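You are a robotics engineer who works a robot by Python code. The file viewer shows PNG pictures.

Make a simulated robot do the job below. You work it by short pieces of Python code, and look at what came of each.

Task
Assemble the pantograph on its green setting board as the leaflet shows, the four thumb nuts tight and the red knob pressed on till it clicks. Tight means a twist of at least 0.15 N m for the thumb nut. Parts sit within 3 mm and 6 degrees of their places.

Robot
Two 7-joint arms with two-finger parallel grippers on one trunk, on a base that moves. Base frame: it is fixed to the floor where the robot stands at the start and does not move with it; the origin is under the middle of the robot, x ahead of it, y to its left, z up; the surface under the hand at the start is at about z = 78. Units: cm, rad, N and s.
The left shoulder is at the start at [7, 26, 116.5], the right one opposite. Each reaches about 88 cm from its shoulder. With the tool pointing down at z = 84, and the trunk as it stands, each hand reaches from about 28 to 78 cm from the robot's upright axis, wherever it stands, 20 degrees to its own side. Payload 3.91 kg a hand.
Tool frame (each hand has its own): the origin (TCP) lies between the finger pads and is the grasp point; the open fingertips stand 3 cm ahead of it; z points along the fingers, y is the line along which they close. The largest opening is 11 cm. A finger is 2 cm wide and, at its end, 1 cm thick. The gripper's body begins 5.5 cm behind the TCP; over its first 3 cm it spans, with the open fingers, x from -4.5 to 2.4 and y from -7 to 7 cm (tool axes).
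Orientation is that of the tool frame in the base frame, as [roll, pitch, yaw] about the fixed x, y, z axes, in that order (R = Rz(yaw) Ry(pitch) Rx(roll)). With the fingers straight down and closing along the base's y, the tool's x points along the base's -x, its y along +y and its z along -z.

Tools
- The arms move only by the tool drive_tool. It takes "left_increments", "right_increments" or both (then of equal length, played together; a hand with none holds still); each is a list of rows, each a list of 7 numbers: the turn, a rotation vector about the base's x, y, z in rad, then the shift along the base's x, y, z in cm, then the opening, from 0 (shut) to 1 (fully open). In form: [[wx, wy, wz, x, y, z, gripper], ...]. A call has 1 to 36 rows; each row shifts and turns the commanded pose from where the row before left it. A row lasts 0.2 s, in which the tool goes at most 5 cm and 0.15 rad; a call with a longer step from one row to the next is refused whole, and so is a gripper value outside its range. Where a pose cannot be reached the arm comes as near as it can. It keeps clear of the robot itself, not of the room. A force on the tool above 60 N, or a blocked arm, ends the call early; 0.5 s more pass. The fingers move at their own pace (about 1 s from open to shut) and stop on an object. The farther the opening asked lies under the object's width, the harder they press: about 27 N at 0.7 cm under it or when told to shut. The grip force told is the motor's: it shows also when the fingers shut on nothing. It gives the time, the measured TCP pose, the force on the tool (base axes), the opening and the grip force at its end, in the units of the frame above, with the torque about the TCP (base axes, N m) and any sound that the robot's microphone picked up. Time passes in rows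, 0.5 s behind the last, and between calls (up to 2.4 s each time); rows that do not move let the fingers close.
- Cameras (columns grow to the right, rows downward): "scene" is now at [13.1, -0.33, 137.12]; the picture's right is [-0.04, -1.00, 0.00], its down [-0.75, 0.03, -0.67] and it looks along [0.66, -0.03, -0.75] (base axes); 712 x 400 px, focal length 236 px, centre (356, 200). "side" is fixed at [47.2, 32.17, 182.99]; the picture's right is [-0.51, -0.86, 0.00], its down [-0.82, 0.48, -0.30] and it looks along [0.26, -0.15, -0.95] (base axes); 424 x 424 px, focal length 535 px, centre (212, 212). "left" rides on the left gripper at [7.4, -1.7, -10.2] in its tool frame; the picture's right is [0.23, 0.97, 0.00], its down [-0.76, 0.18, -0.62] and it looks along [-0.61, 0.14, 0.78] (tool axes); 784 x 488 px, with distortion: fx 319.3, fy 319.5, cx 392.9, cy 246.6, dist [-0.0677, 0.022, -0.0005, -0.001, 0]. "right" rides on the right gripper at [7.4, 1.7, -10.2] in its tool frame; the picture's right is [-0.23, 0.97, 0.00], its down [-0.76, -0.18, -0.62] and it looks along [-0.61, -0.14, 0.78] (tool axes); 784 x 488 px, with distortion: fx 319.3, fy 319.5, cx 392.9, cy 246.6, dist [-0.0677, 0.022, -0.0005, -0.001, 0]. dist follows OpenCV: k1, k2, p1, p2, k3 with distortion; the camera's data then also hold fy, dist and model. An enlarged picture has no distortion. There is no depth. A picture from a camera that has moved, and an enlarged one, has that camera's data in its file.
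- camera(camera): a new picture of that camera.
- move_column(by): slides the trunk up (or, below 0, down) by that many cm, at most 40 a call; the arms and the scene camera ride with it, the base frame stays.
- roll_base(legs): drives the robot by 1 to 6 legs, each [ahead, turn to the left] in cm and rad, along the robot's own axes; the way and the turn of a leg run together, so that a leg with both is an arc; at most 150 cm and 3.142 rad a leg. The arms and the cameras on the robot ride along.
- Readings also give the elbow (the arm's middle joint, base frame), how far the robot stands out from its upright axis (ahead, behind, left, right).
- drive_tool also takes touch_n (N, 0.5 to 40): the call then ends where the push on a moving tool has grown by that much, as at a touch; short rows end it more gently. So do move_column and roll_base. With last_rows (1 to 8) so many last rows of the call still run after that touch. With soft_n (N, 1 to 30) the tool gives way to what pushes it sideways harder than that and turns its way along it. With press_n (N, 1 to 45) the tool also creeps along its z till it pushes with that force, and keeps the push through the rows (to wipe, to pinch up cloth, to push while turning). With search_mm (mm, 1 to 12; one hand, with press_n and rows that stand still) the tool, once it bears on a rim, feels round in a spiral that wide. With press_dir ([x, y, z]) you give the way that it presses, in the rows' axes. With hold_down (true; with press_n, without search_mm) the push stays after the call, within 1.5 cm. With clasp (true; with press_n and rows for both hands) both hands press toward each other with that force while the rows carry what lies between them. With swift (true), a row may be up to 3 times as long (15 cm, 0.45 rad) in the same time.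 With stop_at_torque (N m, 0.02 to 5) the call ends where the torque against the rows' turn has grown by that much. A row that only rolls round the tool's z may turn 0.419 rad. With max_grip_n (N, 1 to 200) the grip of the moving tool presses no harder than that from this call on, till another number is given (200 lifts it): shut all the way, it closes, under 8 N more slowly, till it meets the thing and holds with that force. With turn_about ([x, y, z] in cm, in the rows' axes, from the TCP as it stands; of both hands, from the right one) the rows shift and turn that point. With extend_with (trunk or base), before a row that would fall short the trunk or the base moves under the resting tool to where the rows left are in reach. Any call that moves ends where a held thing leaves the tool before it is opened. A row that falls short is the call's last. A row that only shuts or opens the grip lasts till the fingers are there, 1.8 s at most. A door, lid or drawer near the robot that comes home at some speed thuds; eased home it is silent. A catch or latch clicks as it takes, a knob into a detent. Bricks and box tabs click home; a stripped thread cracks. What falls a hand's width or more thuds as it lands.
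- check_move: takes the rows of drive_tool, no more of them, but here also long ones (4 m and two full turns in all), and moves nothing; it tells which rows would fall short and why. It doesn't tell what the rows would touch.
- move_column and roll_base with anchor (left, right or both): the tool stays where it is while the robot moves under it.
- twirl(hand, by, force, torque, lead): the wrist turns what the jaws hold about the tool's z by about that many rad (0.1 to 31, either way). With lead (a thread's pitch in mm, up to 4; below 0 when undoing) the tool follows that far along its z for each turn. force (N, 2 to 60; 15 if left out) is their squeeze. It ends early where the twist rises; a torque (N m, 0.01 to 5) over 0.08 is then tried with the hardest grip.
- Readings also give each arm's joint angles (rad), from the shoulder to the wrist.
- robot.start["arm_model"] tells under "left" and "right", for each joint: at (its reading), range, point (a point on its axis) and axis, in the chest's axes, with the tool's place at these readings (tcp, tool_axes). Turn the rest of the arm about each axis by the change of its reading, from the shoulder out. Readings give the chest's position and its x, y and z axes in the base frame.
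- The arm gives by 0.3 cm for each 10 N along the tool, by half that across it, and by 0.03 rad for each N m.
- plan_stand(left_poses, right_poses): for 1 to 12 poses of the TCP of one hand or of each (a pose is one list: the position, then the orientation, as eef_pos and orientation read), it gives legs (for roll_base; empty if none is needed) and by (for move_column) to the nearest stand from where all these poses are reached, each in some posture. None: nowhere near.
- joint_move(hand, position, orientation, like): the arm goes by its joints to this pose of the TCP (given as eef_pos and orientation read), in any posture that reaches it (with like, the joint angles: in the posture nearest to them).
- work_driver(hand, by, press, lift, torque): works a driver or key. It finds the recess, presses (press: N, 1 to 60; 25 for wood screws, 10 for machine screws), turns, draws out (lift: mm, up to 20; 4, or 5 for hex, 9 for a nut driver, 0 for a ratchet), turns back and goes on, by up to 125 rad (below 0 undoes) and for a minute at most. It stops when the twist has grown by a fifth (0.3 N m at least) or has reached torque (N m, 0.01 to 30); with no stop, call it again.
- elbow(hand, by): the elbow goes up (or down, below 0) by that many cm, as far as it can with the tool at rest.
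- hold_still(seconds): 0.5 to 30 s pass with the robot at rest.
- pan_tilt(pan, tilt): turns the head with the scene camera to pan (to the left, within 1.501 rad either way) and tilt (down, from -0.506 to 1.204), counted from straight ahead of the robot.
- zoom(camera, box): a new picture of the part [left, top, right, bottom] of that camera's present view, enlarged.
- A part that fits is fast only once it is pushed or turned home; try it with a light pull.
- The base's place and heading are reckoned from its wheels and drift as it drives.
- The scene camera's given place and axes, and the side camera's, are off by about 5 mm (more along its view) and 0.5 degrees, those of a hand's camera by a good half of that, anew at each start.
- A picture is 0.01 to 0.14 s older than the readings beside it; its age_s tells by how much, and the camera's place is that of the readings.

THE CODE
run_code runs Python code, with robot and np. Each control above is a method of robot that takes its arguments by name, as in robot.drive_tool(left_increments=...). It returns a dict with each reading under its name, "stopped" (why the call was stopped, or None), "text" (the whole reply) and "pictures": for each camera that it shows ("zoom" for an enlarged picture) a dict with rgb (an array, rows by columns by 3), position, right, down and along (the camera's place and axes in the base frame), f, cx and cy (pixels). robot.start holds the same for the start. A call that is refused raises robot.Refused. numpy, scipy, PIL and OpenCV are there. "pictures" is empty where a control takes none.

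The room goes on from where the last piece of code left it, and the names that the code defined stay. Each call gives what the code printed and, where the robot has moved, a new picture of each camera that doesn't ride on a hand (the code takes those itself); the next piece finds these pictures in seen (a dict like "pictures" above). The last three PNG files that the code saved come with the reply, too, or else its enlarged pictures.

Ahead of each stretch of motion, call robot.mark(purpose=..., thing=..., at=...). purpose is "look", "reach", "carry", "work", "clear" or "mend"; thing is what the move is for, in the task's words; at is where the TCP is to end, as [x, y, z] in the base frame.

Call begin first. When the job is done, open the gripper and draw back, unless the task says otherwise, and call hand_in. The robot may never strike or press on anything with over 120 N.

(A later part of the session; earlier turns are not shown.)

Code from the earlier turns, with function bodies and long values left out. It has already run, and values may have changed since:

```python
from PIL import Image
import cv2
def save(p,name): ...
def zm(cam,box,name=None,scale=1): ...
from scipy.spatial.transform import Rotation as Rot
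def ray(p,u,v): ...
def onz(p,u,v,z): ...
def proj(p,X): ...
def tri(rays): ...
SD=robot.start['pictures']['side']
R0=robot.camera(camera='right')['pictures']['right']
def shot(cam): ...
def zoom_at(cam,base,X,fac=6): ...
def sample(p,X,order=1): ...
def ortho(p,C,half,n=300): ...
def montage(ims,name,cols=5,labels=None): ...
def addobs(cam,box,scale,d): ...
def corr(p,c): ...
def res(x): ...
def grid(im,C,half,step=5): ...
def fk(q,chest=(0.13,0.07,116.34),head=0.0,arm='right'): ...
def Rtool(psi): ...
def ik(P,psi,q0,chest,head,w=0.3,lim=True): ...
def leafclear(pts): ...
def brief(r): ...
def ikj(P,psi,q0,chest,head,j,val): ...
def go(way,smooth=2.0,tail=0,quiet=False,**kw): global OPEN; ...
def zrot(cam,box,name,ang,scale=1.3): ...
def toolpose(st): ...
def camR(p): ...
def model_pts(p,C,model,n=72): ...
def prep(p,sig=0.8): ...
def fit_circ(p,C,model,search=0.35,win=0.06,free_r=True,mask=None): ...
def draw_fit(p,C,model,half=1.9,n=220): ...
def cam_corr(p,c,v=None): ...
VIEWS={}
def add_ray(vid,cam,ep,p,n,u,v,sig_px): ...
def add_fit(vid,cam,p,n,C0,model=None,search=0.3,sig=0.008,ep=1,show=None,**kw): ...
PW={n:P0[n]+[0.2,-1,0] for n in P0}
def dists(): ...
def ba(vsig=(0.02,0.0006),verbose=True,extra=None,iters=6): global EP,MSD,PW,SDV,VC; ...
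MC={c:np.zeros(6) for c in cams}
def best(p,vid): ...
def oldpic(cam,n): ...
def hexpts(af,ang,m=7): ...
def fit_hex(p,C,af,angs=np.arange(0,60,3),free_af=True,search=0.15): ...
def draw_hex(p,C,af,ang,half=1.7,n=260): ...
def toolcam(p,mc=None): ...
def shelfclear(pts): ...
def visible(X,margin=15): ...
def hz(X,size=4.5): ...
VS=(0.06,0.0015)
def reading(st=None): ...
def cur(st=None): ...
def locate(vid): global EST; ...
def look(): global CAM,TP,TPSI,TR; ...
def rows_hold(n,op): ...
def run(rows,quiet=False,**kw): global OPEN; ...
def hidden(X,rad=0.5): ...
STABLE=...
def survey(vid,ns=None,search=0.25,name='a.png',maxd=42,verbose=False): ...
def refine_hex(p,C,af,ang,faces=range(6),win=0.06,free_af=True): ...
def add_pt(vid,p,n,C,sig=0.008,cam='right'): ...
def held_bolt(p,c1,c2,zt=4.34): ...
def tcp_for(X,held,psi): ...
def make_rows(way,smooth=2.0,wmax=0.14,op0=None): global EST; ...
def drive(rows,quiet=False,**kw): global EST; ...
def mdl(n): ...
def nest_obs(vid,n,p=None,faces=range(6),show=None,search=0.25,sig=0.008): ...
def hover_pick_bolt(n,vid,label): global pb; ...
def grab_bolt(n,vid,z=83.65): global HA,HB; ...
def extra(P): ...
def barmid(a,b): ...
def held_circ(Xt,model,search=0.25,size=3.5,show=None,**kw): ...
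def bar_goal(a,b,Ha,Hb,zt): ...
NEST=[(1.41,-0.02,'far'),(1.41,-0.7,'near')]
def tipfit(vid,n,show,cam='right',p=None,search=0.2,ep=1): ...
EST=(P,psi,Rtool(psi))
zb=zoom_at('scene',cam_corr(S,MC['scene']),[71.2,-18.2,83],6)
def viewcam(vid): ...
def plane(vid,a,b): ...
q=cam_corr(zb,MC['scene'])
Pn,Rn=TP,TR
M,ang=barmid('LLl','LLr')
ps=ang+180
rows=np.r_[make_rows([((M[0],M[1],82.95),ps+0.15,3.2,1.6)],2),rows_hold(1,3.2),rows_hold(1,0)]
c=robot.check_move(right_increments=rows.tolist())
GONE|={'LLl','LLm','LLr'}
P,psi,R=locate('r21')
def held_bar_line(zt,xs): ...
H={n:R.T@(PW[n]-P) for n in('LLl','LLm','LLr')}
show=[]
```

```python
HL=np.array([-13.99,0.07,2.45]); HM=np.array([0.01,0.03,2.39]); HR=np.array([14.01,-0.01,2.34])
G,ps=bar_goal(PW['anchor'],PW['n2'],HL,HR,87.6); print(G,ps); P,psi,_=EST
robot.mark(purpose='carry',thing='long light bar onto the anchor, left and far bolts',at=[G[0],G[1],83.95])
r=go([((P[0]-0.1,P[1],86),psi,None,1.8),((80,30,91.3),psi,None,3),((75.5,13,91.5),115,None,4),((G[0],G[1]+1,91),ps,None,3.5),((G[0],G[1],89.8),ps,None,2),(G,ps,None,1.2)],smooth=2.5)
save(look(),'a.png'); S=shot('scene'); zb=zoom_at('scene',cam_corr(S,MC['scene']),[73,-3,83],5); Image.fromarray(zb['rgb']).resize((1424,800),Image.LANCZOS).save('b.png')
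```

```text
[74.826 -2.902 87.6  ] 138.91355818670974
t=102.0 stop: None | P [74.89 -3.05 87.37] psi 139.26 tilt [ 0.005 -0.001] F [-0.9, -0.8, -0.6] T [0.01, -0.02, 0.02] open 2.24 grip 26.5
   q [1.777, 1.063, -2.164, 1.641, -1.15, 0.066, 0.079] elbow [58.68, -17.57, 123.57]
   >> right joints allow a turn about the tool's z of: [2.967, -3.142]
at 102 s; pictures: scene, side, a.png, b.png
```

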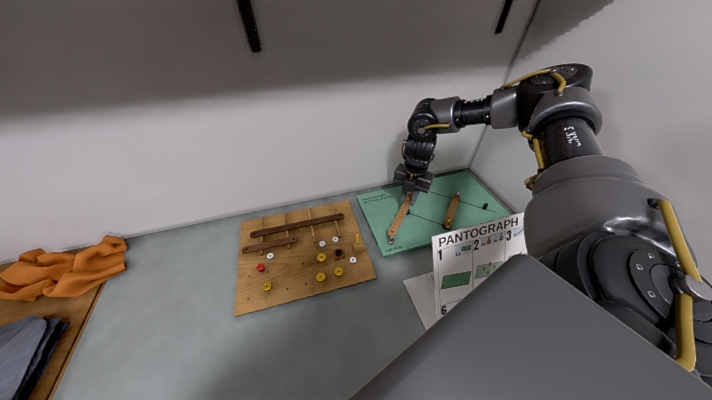

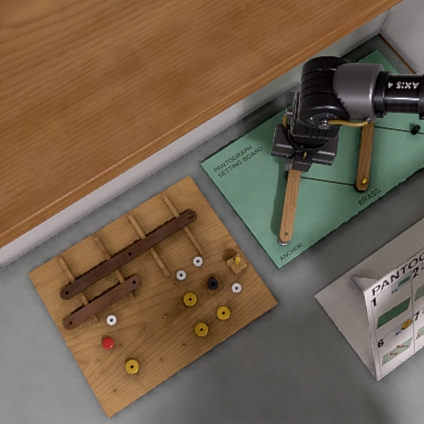

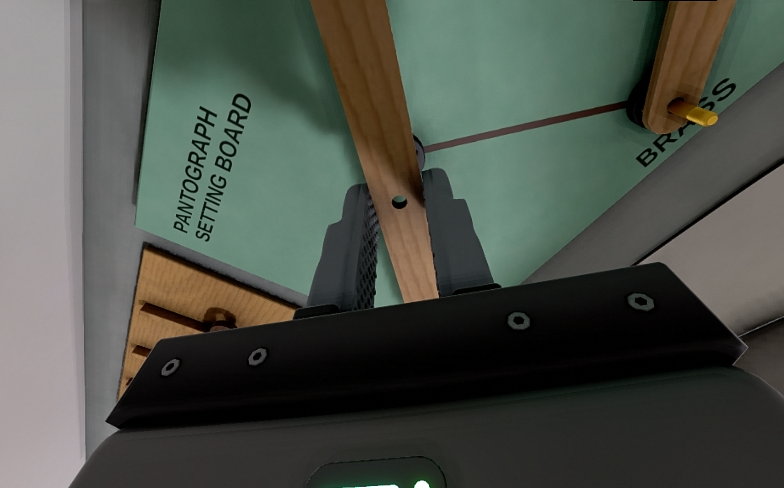

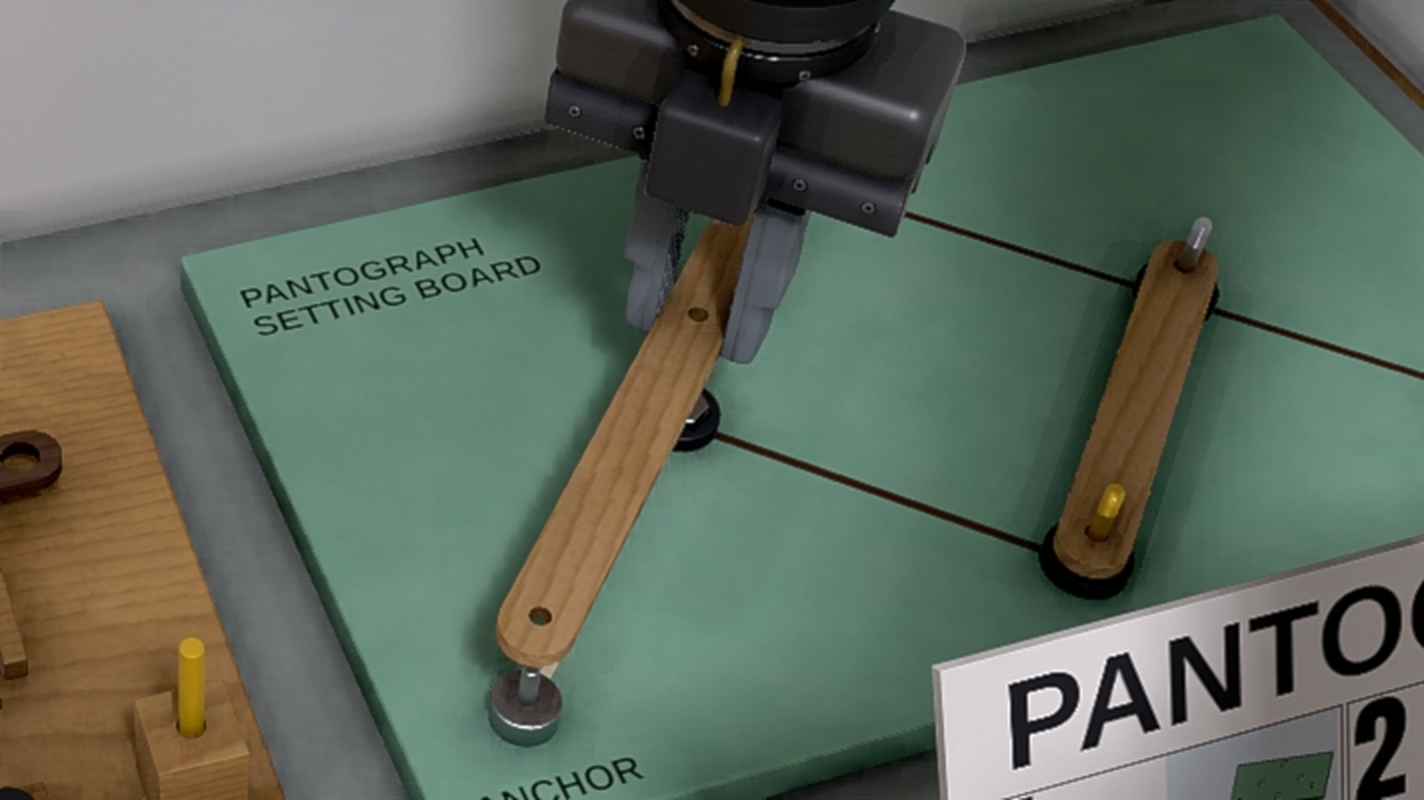

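```python
def scene_survey(vid,ns,show=None,models={}):
    global S
    S=shot('scene'); base=cam_corr(S,MC['scene'])
    for n in ns:
        p=zoom_at('scene',base,PW[n],6); m=models.get(n) or (NEST if n in('n1','n2','n3','nb') else mdl(n))
        C,rr,e=add_fit(vid,'scene',p,n,PW[n],model=m,search=0.3,show=show,sig=0.015,free_r=False); print(n,(C-PW[n])[:2],round(e,3),end=' | ')
    print()
show=[]
scene_survey('s22',['sp1','sp2','sp3','sp4','LDr','LDl','SDl','SDr','nutA','nutB','adisc','nb','t_n3'],show,models={'nb':[(1.41,-0.7,'near')],'adisc':[(1.09,-0.02,'near')],'t_n3':[(0.3,-0.13,'far')]})
PW['hL']=TP+TR@HL; PW['hM']=TP+TR@HM
base=cam_corr(S,MC['scene'])
for n in('hL','hM'): print(n,add_fit('s22','scene',zoom_at('scene',base,PW[n],6),n,PW[n],model=mdl('LLm'),search=0.3,show=show,sig=0.01,free_r=False))
def side_fit(n,model,show,key=None):
    p=zoom_at('side',best(SD,'side0'),PW[n],6); q=best(p,'side0'); C,rr,e=fit_circ(q,PW[n],model,search=0.3,free_r=False); u,v=proj(q,C)
    add_ray('side0','side',0,p,n,u,v,0.35); show.append((draw_fit(q,C,model),'side '+n)); print('side',n,(C-PW[n])[:2],round(e,4))
side_fit('hL',mdl('LLm'),show); side_fit('t_nb',[(0.3,-0.13,'far')],show)
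print(add_fit('r22','right',hz(PW['hM'],3),'hM',PW['hM'],model=mdl('LLm'),search=0.1,show=show))
print(add_fit('r22','right',hz(PW['t_nb'],3),'t_nb',PW['t_nb'],model=[(0.3,-0.13,'far')],search=0.25,show=show,free_r=False,sig=0.015))
print(add_fit('r22','right',hz(PW['n1'],4),'n1',PW['n1'],model=[(1.41,-0.02,'all')],search=0.2,show=show,free_r=False,sig=0.03,mask=lambda N:N[:,:2]@np.array([-0.65,-0.76])>0.6))
montage([s[0] for s in show],'a.png',7,[s[1] for s in show])
```

```text
sp1 [-0.03   0.021] 0.007 | sp2 [-0.043  0.022] 0.007 | sp3 [-0.04   0.028] 0.01 | sp4 [-0.038  0.022] 0.007 | LDr [-0.058  0.03 ] 0.007 | LDl [-0.044  0.012] 0.016 | SDl [-0.052  0.019] 0.007 | SDr [-0.049  0.022] 0.013 | nutA [-0.044  0.015] 0.014 | nutB [-0.031  0.024] 0.013 | adisc [-0.026  0.025] 0.092 | nb [-0.056  0.048] 0.007 | t_n3 [-0.014  0.042] 0.026 | 
hL (array([64.265,  6.249, 85.114]), array([0.342]), 0.010602382746643)
hM (array([74.846, -2.882, 85.24 ]), array([0.342]), 0.007449027086626016)
side hL [0.087 0.045] 0.0047
side t_nb [-0.028  0.015] 0.007
(array([74.805, -2.956, 85.24 ]), array([0.348]), 0.0010327497847131685)
(array([ 65.83 , -13.754,  83.901]), array([0.3]), 0.01691431264756835)
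(array([74.777, -3.056, 80.71 ]), array([1.41]), 0.005615583646226127)
at 102 s; pictures: a.png
```

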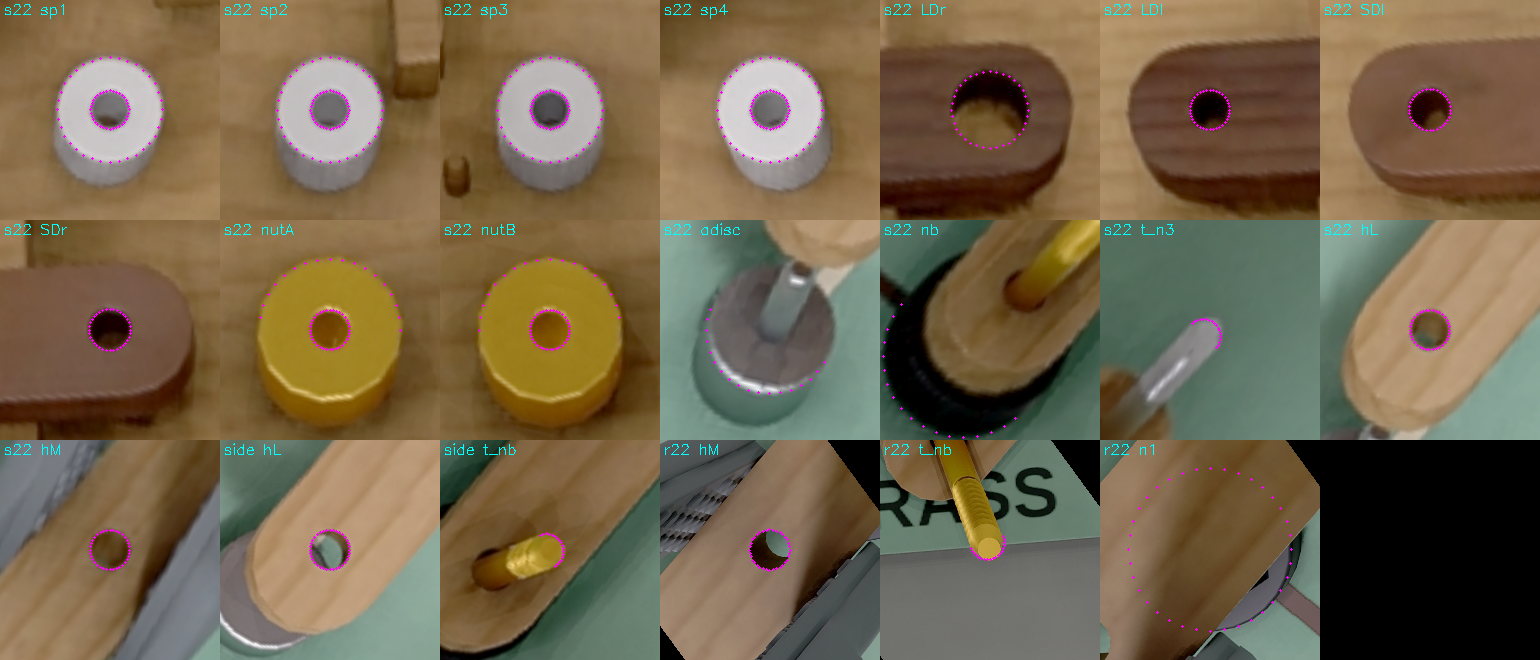

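```python
VIEWS['s22']['obs'].pop('adisc')
p=hz(PW['t_nb'],2.5); print(add_fit('r22','right',p,'t_nb',PW['t_nb']+[-0.08,-0.08,0],model=[(0.197,0,'all')],search=0.0,win=0.04,sig=0.012))
def extra2(P): return extra(P)+[(np.linalg.norm(P['hL']-P['hM'])-14)/0.01,(P['hM'][2]-P['hL'][2]-0.12)/0.05]
ba(vsig=VS,extra=extra2,verbose=2); P,psi,R=locate('r22')
print('hM',PW['hM'],'from hand',P+R@HM,'pin',PW['t_n1']); print('hL',PW['hL'],'from hand',P+R@HL,'pin',PW['anchor']); print('hR',2*PW['hM']-PW['hL'],'from hand',P+R@HR,'pin',PW['t_n2'])
```

```text
(array([ 65.845, -13.743,  83.901]), array([0.197]), 0.0008892284542907995)
right mount [-0.2938, 0.0067, 0.3011, -0.0023, 0.0014, -0.0022] +- [0.0418, 0.0911, 0.1024, 0.0006, 0.0007, 0.0007] epoch [ 0.658 -0.939  0.089  0.     0.001 -0.01 ]
s22 14 rms 0.34 vc [ 0.001 -0.006  0.007] [0.296 0.168 0.051]
r22 3 rms 0.39 vc [-0.043  0.029  0.015] [-0.457 -0.651  0.213]
located [74.81  -2.855 87.64 ] psi 139.03 tilt [ 0.006 -0.   ] | plan-loc [ 0.02 -0.05 -0.04] -0.11 read-loc [ 0.08 -0.19 -0.27] 0.24 cam-loc [-0.02 -0.06 -0.01] 0.03
hM [74.872 -2.918 85.271] from hand [74.812 -2.885 85.25 ] pin [74.849 -2.952 83.87 ]
hL [64.278  6.23  85.158] from hand [64.216  6.265 85.129] pin [64.257  6.211 82.414]
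hR [ 85.465 -12.065  85.384] from hand [ 85.408 -12.034  85.361] pin [ 85.404 -12.116  83.87 ]
at 102 s; pictures: 339_zoom.png
```

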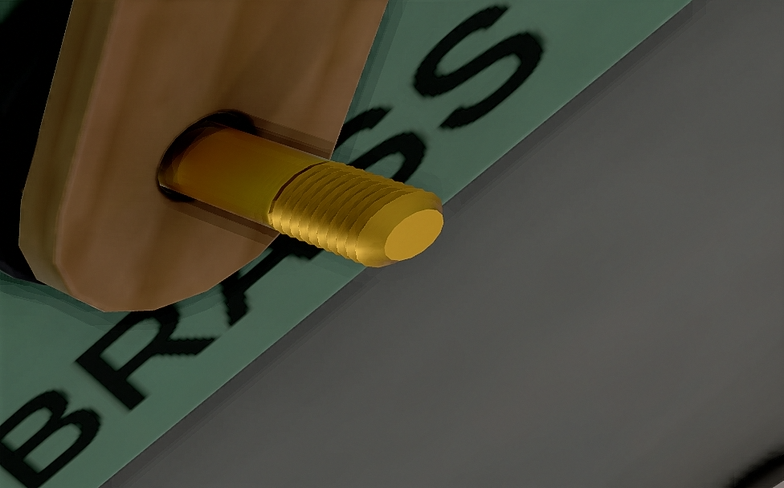

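```python
PTH=p; q=best(p,'r22'); T_=PW['t_nb']; v=q['position']-T_; v[2]=0; v/=np.linalg.norm(v)
zz=np.linspace(0,1.6,321)
import matplotlib; matplotlib.use('Agg'); import matplotlib.pyplot as plt
plt.figure(figsize=(10,3))
for a in(-0.5,0,0.5):
    w=Rot.from_euler('z',a).apply(v); X=T_+0.3*w+zz[:,None]*[0,0,-1]; plt.plot(zz,sample(q,X).mean(1))
plt.grid(); plt.savefig('c.png'); plt.close()
P,psi,_=EST; G=P+[-0.03,-0.035,0]; EST=(P,psi,Rtool(psi))
r=go([((G[0],G[1],86.6),psi-0.08,None,0.3),((G[0],G[1],85.0),psi-0.08,None,0.35),((G[0],G[1],83.8),psi-0.08,None,0.25)],smooth=1.5,touch_n=5)
save(look(),'a.png'); print(TP,TPSI,TR[:2,2]); S=shot('scene'); zb=zoom_at('scene',cam_corr(S,MC['scene']),[73,-3,83],5); Image.fromarray(zb['rgb']).resize((1424,800),Image.LANCZOS).save('b.png')
```

```text
Traceback (most recent call last):
  File "code60", line 4, in <module>
    import matplotlib; matplotlib.use('Agg'); import matplotlib.pyplot as plt
    ^^^^^^^^^^^^^^^^^
ModuleNotFoundError: No module named 'matplotlib'
at 102 s; pictures: none, as the robot has not moved
```

```python
aa=np.linspace(-1.2,1.2,200); X=np.array([[T_+0.3*Rot.from_euler('z',a).apply(v)+[0,0,-z] for a in aa] for z in np.linspace(0,1.6,640)])
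im=np.ascontiguousarray(sample(q,X).astype(np.uint8))
for k in range(17): cv2.line(im,(0,k*40),(12,k*40),(255,0,255),1)
Image.fromarray(im).rotate(90,expand=True).resize((1280,400)).save('c.png')
P,psi,_=EST; G=P+[-0.03,-0.035,0]; EST=(P,psi,Rtool(psi))
r=go([((G[0],G[1],86.6),psi-0.08,None,0.3),((G[0],G[1],85.0),psi-0.08,None,0.35),((G[0],G[1],83.8),psi-0.08,None,0.25)],smooth=1.5,touch_n=5)
save(look(),'a.png'); print(TP,TPSI,TR[:2,2]); S=shot('scene'); zb=zoom_at('scene',cam_corr(S,MC['scene']),[73,-3,83],5); Image.fromarray(zb['rgb']).resize((1424,800),Image.LANCZOS).save('b.png')
```

```text
t=105.8 stop: stopped in row 15 (right hand): the force on the tool changed by as much as was asked; the commanded pose now lies on the row's line, as far along as the tool got | P [74.75 -3.01 83.74] psi 139.21 tilt [ 0.001 -0.   ] F [0.3, 0.3, 0.1] T [0.05, 0.06, -0.01] open 2.24 grip 26.9
   q [1.649, 1.052, -2.114, 1.588, -1.093, 0.028, 0.049] elbow [59.11, -17.05, 121.1]
   >> right joints allow a turn about the tool's z of: [2.967, -3.142]
   >> stopped in row 15 (right hand): the force on the tool changed by as much as was asked; the commanded pose now lies on the row's line, as far along as the tool got
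[74.841 -2.993 83.923] 139.05213154175814 [0.003 0.002]
at 106 s; pictures: scene, side, c.png, a.png, b.png
```

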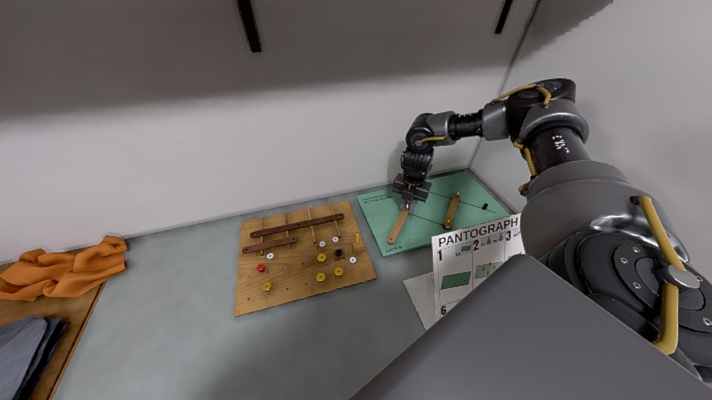

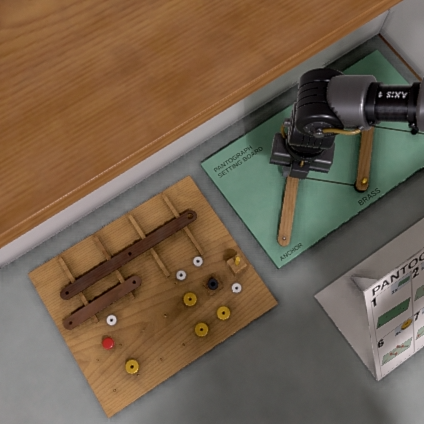

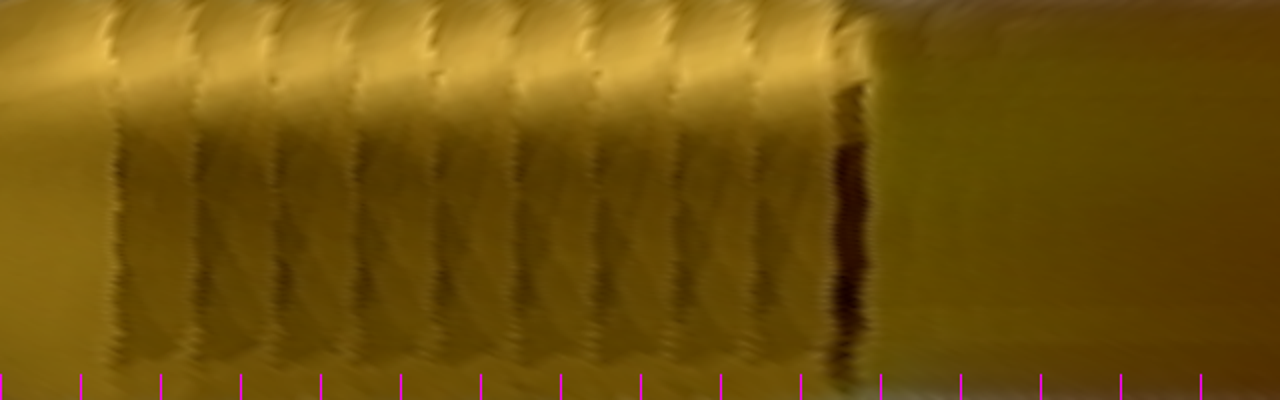

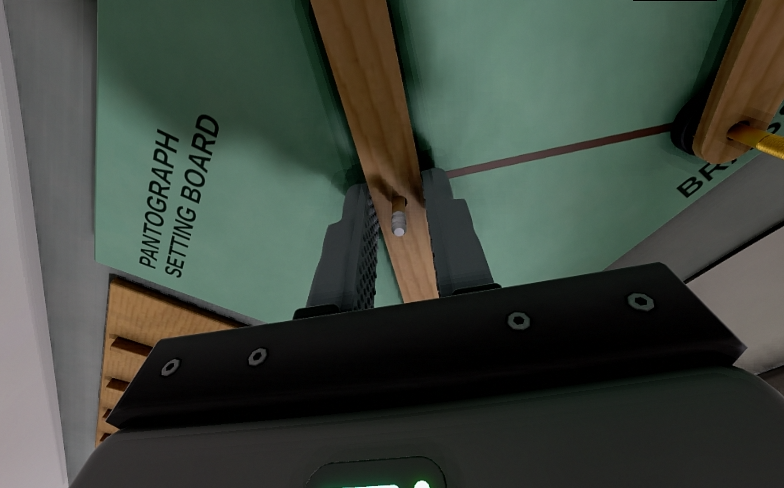

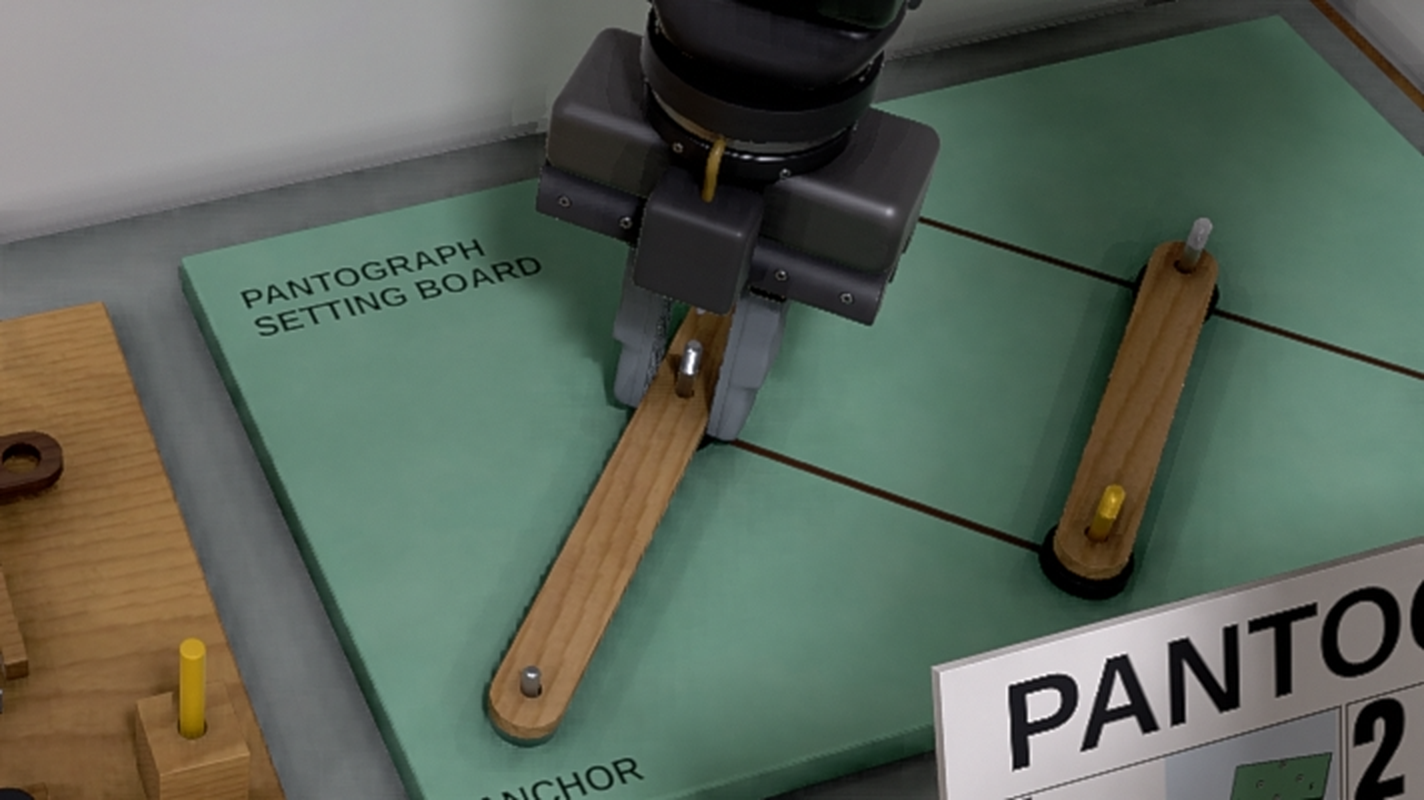

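```python
sd=best(SD,'side0')
za=best(zoom_at('side',sd,[64,22,79.5],4),'side0'); zc=best(zoom_at('side',sd,[62,40,79.5],3.5),'side0')
a=grid(ortho(za,[64,23,79.7],9,900),[64,23],9,2); b=grid(ortho(zc,[63,40,79.7],10,900),[63,40],10,2)
Image.fromarray(a).save('a.png'); Image.fromarray(b).save('b.png')
zs=zoom_at('scene',cam_corr(S,MC['scene']),[64,20,81],6); Image.fromarray(zs['rgb']).resize((1424,800),Image.LANCZOS).save('c.png')
print({n:PW[n] for n in('sp1','sp2','sp3','sp4','nutA','nutB','nutC','nutD','holder','knob','pencil')})
```

```text
{'sp1': array([60.865, 18.921, 79.731]), 'sp2': array([69.209, 22.762, 79.732]), 'sp3': array([68.475, 26.973, 79.736]), 'sp4': array([67.627, 42.642, 79.734]), 'nutA': array([57.977, 23.599, 80.237]), 'nutB': array([57.411, 28.749, 80.235]), 'nutC': array([63.468, 27.782, 80.238]), 'nutD': array([58.056, 43.193, 80.233]), 'holder': array([63.611, 22.601, 81.048]), 'knob': array([63.972, 45.049, 80.637]), 'pencil': array([64.562, 16.825, 86.413])}
at 106 s; pictures: a.png, b.png, c.png
```

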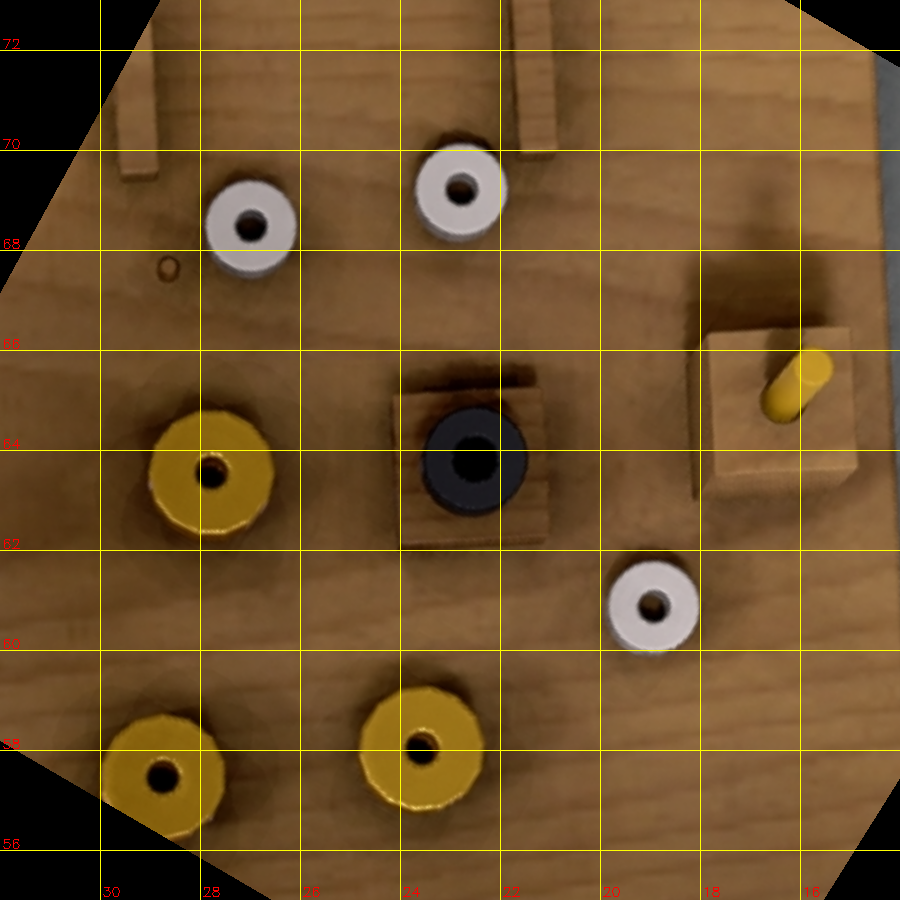

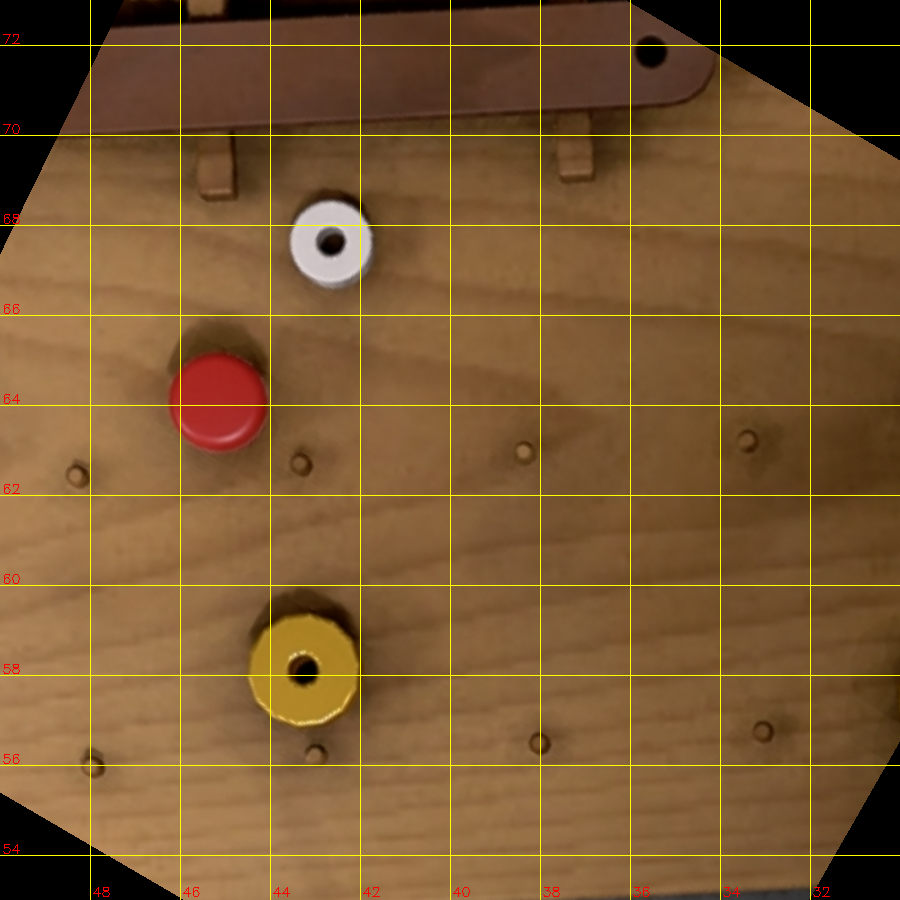

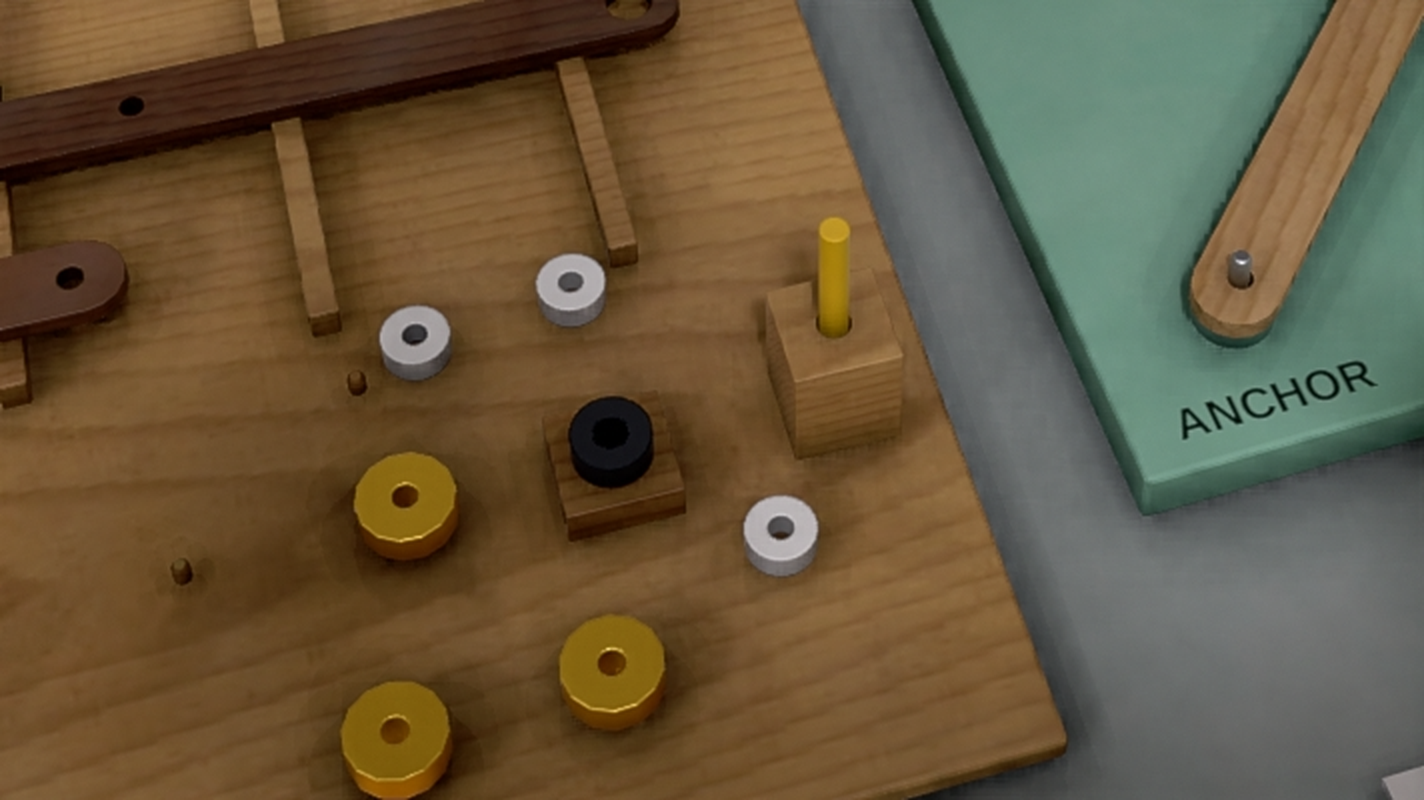

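```python
def box_pts(c,hx,hy,yaw,z):
    g=np.array([[a,b] for a in np.linspace(-hx,hx,int(hx/0.07)+2) for b in np.linspace(-hy,hy,int(hy/0.07)+2)]); cs,sn=np.cos(np.radians(yaw)),np.sin(np.radians(yaw))
    return np.c_[g@np.array([[cs,sn],[-sn,cs]])+c[:2],np.full(len(g),z)]
def disc_pts(c,r,z):
    th=np.arange(48)*np.pi/24; return np.concatenate([np.c_[c[0]+k*r*np.cos(th),c[1]+k*r*np.sin(th),np.full(48,z)] for k in(1,.6,.2)])
def obstacles(skip):
    O=[box_pts(np.array([64.55,16.82]),1.43,1.43,3,82.1),box_pts(np.array([63.6,22.6]),1.5,1.5,3,80.1)]
    for x,y in[(69.9,21.27),(69.45,29.23),(69.0,37.2),(68.6,45.17)]: O.append(box_pts(np.array([x+7,y+0.367]),7,0.41,3,79.95))
    for c in[(67.63,28.65),(62.42,48.3),(62.68,43.3),(62.95,38.35),(63.2,33.4),(55.97,47.95),(56.22,43.0),(56.48,38.0),(56.75,33.05)]: O.append(disc_pts(c,0.22,79.65))
    for n,r in dict(sp1=.9,sp2=.9,sp3=.9,sp4=.9,nutA=1.25,nutB=1.25,nutC=1.25,nutD=1.25,holder=1.05,knob=1.1,pencil=.37).items():
        if n not in GONE and n not in skip: O.append(disc_pts(PW[n],r,PW[n][2]))
    for a,b,h in[('SDl','SDr',8.2),('LDl','LDr',15.2)]:
        if a not in GONE and a not in skip: O.append(box_pts((PW[a]+PW[b])/2,1.2,h,3,80.55))
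    return np.concatenate(O)
def clearance(P,psi,o,O):
    T=(O[:,:2]-np.array(P)[:2])@Rtool(psi)[:2,:2]; h=O[:,2]-(P[2]-3); k=h>-0.1; T=T[k]; h=h[k]
    th=np.where(h>2.0,1.7,1.08); dx=np.maximum(abs(T[:,0])-1.05,0); dy=np.maximum(abs(T[:,1])-(o/2+th),0)
    return np.hypot(dx,dy).min()
def best_psi(n,z,o,skip=()):
    O=obstacles((n,)+tuple(skip)); print(n,' '.join('%d:%.2f'%(ps,clearance(np.r_[PW[n][:2],z],ps,o,O)) for ps in range(40,221,10)))
for n in('sp1','sp2','sp3','sp4'): best_psi(n,82.15,2.6)
for n in('nutA','nutB','nutC','nutD'): best_psi(n,82.3,3.3,('sp1','sp2','sp3','sp4'))
best_psi('knob',82.5,3.0,('sp4',))
```

```text
sp1 40:0.00 50:0.00 60:0.00 70:0.00 80:0.00 90:0.00 100:0.07 110:0.33 120:0.05 130:0.00 140:0.08 150:0.10 160:0.05 170:0.00 180:0.25 190:0.61 200:0.27 210:0.00 220:0.00
sp2 40:0.00 50:0.00 60:0.00 70:0.00 80:0.00 90:0.00 100:0.13 110:0.20 120:0.23 130:0.22 140:0.17 150:0.08 160:0.00 170:0.00 180:0.00 190:0.00 200:0.00 210:0.00 220:0.00
sp3 40:0.00 50:0.00 60:0.00 70:0.02 80:0.24 90:0.41 100:0.46 110:0.10 120:0.00 130:0.00 140:0.00 150:0.00 160:0.00 170:0.00 180:0.00 190:0.00 200:0.00 210:0.00 220:0.00
sp4 40:0.20 50:0.04 60:0.00 70:0.00 80:0.00 90:0.03 100:0.00 110:0.00 120:0.00 130:0.00 140:0.00 150:0.00 160:0.00 170:0.00 180:0.00 190:0.31 200:0.62 210:0.44 220:0.20
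nutA 40:1.17 50:1.35 60:1.20 70:1.14 80:1.18 90:1.32 100:1.23 110:1.15 120:1.16 130:1.39 140:1.58 150:1.23 160:1.04 170:1.03 180:1.17 190:1.19 200:1.06 210:1.02 220:1.17
nutB 40:1.17 50:1.48 60:1.90 70:2.05 80:2.15 90:2.08 100:1.96 110:2.01 120:2.22 130:2.01 140:1.58 150:1.23 160:1.04 170:1.03 180:1.17 190:1.19 200:1.06 210:1.02 220:1.17
nutC 40:0.87 50:1.05 60:1.36 70:1.26 80:1.11 90:1.21 100:1.30 110:1.26 120:1.12 130:1.18 140:0.97 150:0.82 160:0.76 170:0.79 180:0.90 190:0.84 200:0.77 210:0.77 220:0.87
nutD 40:0.26 50:0.06 60:0.00 70:0.00 80:0.00 90:0.00 100:0.00 110:0.00 120:0.00 130:0.00 140:0.01 150:0.22 160:0.39 170:0.50 180:0.57 190:0.57 200:0.52 210:0.42 220:0.26
knob 40:0.69 50:0.61 60:0.84 70:0.82 80:0.68 90:0.48 100:0.23 110:0.00 120:0.00 130:0.00 140:0.00 150:0.00 160:0.00 170:0.00 180:0.02 190:0.31 200:0.54 210:0.72 220:0.69
at 106 s; pictures: none, as the robot has not moved
```

```python
for V in VIEWS.values():
    pass
PW['hL22']=PW.pop('hL'); PW['hM22']=PW.pop('hM')
for V in VIEWS.values():
    for k in('hL','hM'):
        if k in V['obs']: V['obs'][k+'22']=V['obs'].pop(k)
STABLE=[n for n in STABLE if n not in('n1','n2','n3','nb','holder')]
VN=[23]
def relocate(name=None,tips=(),verbose=False,more=None):
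    vid='r%d'%VN[0]; VN[0]+=1; look(); show=[]
    survey(vid,name=name,verbose=verbose)
    for n in tips:
        if not hidden(PW[n],0.25): tipfit(vid,n,show)
    if more: more(vid,show)
    if vid in VIEWS and not VIEWS[vid]['obs']: VIEWS.pop(vid)
    if vid in VIEWS:
        ba(vsig=VS,extra=extra,verbose=1,iters=4); locate(vid)
    else: print('no features')
    return vid,show
P,psi,_=EST=(TP.copy(),TPSI,Rtool(TPSI)); B=PW['sp2']
robot.mark(purpose='clear',thing='long light bar',at=[P[0],P[1],89])
run(rows_hold(1,3.4),quiet=True)
robot.mark(purpose='reach',thing='first spacer',at=[B[0],B[1],82.15])
r=go([((P[0],P[1],88.5),psi,None,2.5),((73.5,4,90.3),133,None,4),((B[0]+0.3,B[1]-1,89.5),120,2.5,4.2),((B[0],B[1],88),120,None,2.5),((B[0],B[1],85.5),120,None,1.6)],smooth=2.5)
vid,_=relocate('c.png',verbose=True); save(CAM,'a.png')
```

```text
t=109.4 stop: None | P [69.26 22.69 85.36] psi 120.36 tilt [-0.001 -0.002] F [-0.8, -0.3, 0.8] T [-0.01, 0.0, 0.0] open 2.49 grip 0.0
   q [1.613, 0.536, -1.974, 1.712, -1.19, -0.017, 1.012] elbow [66.21, 1.47, 120.97]
   >> right joints allow a turn about the tool's z of: [1.92, -4.189]
LDm [-0.076  0.001] [0.346] 0.0012 
LDr [-0.082 -0.017] [0.674] 0.0024 
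nutA [-0.088 -0.005] [0.356 1.197] 0.0088 
sp1 [-0.073 -0.019] [0.336 0.894] 0.0021 
sp2 [-0.076 -0.018] [0.335 0.896] 0.0023 
right mount [-0.302, -0.0071, 0.3039, -0.0022, 0.0015, -0.0022] +- [0.0402, 0.0903, 0.1021, 0.0006, 0.0007, 0.0007] epoch [ 0.672 -0.947  0.088  0.     0.001 -0.01 ]
r23 5 rms 0.35 vc [-0.062  0.009  0.   ] [ 1.15  -0.363 -0.084]
located [69.159 22.818 85.474] psi 120.20 tilt [-0.001 -0.002] | plan-loc [ 0.05 -0.06  0.03] -0.20 read-loc [ 0.1  -0.13 -0.11] 0.16 cam-loc [-0.07 -0.02  0.  ] 0.01
at 109 s; pictures: scene, side, c.png, a.png
```

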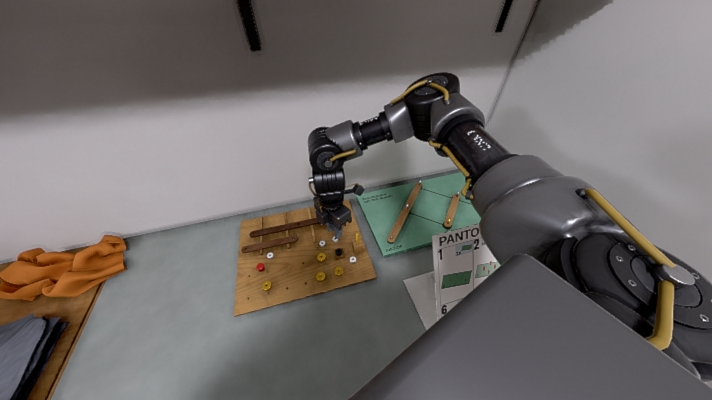

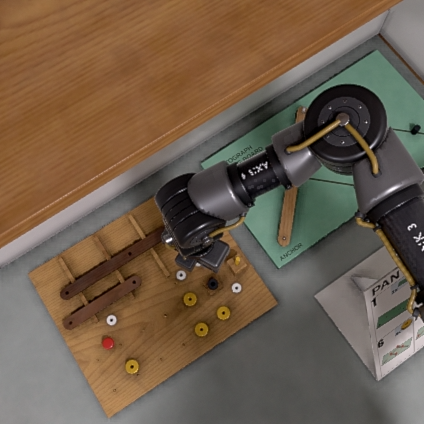

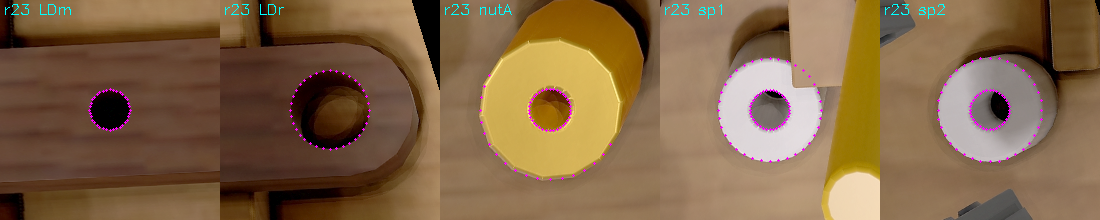

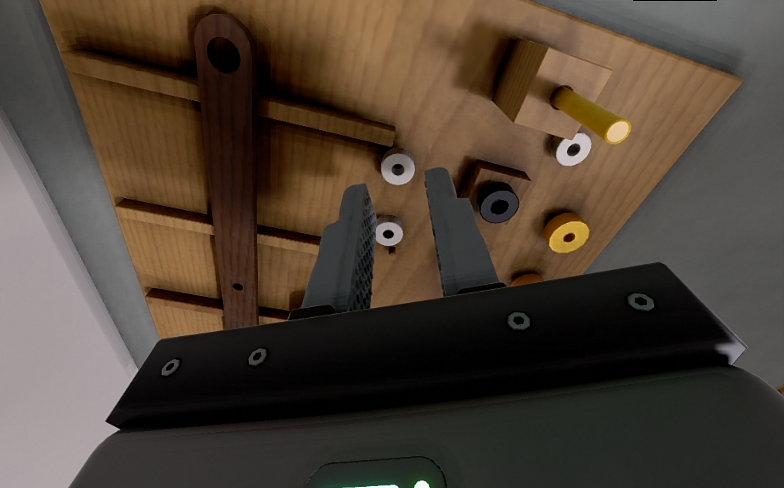

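```python
def down_to(n,z,off=(0,0),psi=None,speed=0.5):
    psi=EST[1] if psi is None else psi
    G=np.r_[PW[n][:2],z]-Rtool(psi)@np.array([off[0],off[1],0]); assert np.linalg.norm(G[:2]-EST[0][:2])<0.5
    r=go([(G+[0,0,1.2],psi,None,speed),(G,psi,None,speed)],smooth=1.2,touch_n=6)
    assert r['stopped'] is None
    relocate(); P,psi,R=EST; H=R.T@(PW[n]-P); print('in tool',H); return H
def close_and_go(way,smooth=2.5,**kw):
    rows=np.r_[rows_hold(1,0),make_rows(way,smooth,op0=0)]
    return run(rows,**kw)
H=down_to('sp2',82.15,(0.12,0)); GONE.add('sp2')
P,psi,_=EST; H[1]=0.0; ps=100; G=tcp_for(PW['t_n2']+[0,0,2.8+0.8],H,ps); print(G)
robot.mark(purpose='carry',thing='spacer onto the far bolt',at=[G[0],G[1],84.8])
r=close_and_go([((P[0],P[1],87),psi,None,2.2),((73,18,91),116,None,3.5),((G[0]-1.5,G[1]+3,92),ps,None,4.6),((G[0],G[1],G[2]+1.8),ps,None,2.5),(G,ps,None,1.2)])
save(look(),'a.png'); pb=hz(PW['t_n2']+[0,0,1],5); Image.fromarray(pb['rgb']).resize((1568,976),Image.LANCZOS).save('b.png')
```

```text
t=111.4 stop: None | P [69.18 22.7  82.07] psi 119.78 tilt [ 0.001 -0.003] F [-0.3, 0.6, 0.0] T [-0.01, 0.0, 0.01] open 2.49 grip 0.1
   q [1.545, 0.52, -1.986, 1.658, -1.147, -0.058, 0.984] elbow [65.6, 1.9, 118.66]
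   >> right joints allow a turn about the tool's z of: [2.094, -4.189]
right mount [-0.3001, -0.0153, 0.2999, -0.0022, 0.0015, -0.0022] +- [0.039, 0.0898, 0.102, 0.0006, 0.0007, 0.0007] epoch [ 0.674 -0.955  0.088  0.     0.001 -0.01 ]
r24 3 rms 0.18 vc [-0.04  -0.026 -0.008] [ 0.314 -0.976  0.387]
located [69.147 22.9   82.158] psi 119.73 tilt [-0.001 -0.001] | plan-loc [ 0.   -0.05 -0.01] 0.47 read-loc [ 0.03 -0.2  -0.09] 0.05 cam-loc [-0.06  0.01  0.01] 0.05
in tool [0.166 0.023 2.44 ]
[ 85.372 -11.971  89.9  ]
t=115.3 stop: None | P [ 85.4  -12.26  89.88] psi 100.42 tilt [0.004 0.002] F [-0.9, -0.2, -0.1] T [-0.01, 0.0, 0.01] open 1.63 grip 26.7
   q [1.709, 0.908, -2.194, 0.883, -1.208, 0.386, 0.215] elbow [62.01, -12.4, 122.17]
   >> right joints allow a turn about the tool's z of: [2.967, -3.316]
at 115 s; pictures: scene, side, a.png, b.png
```

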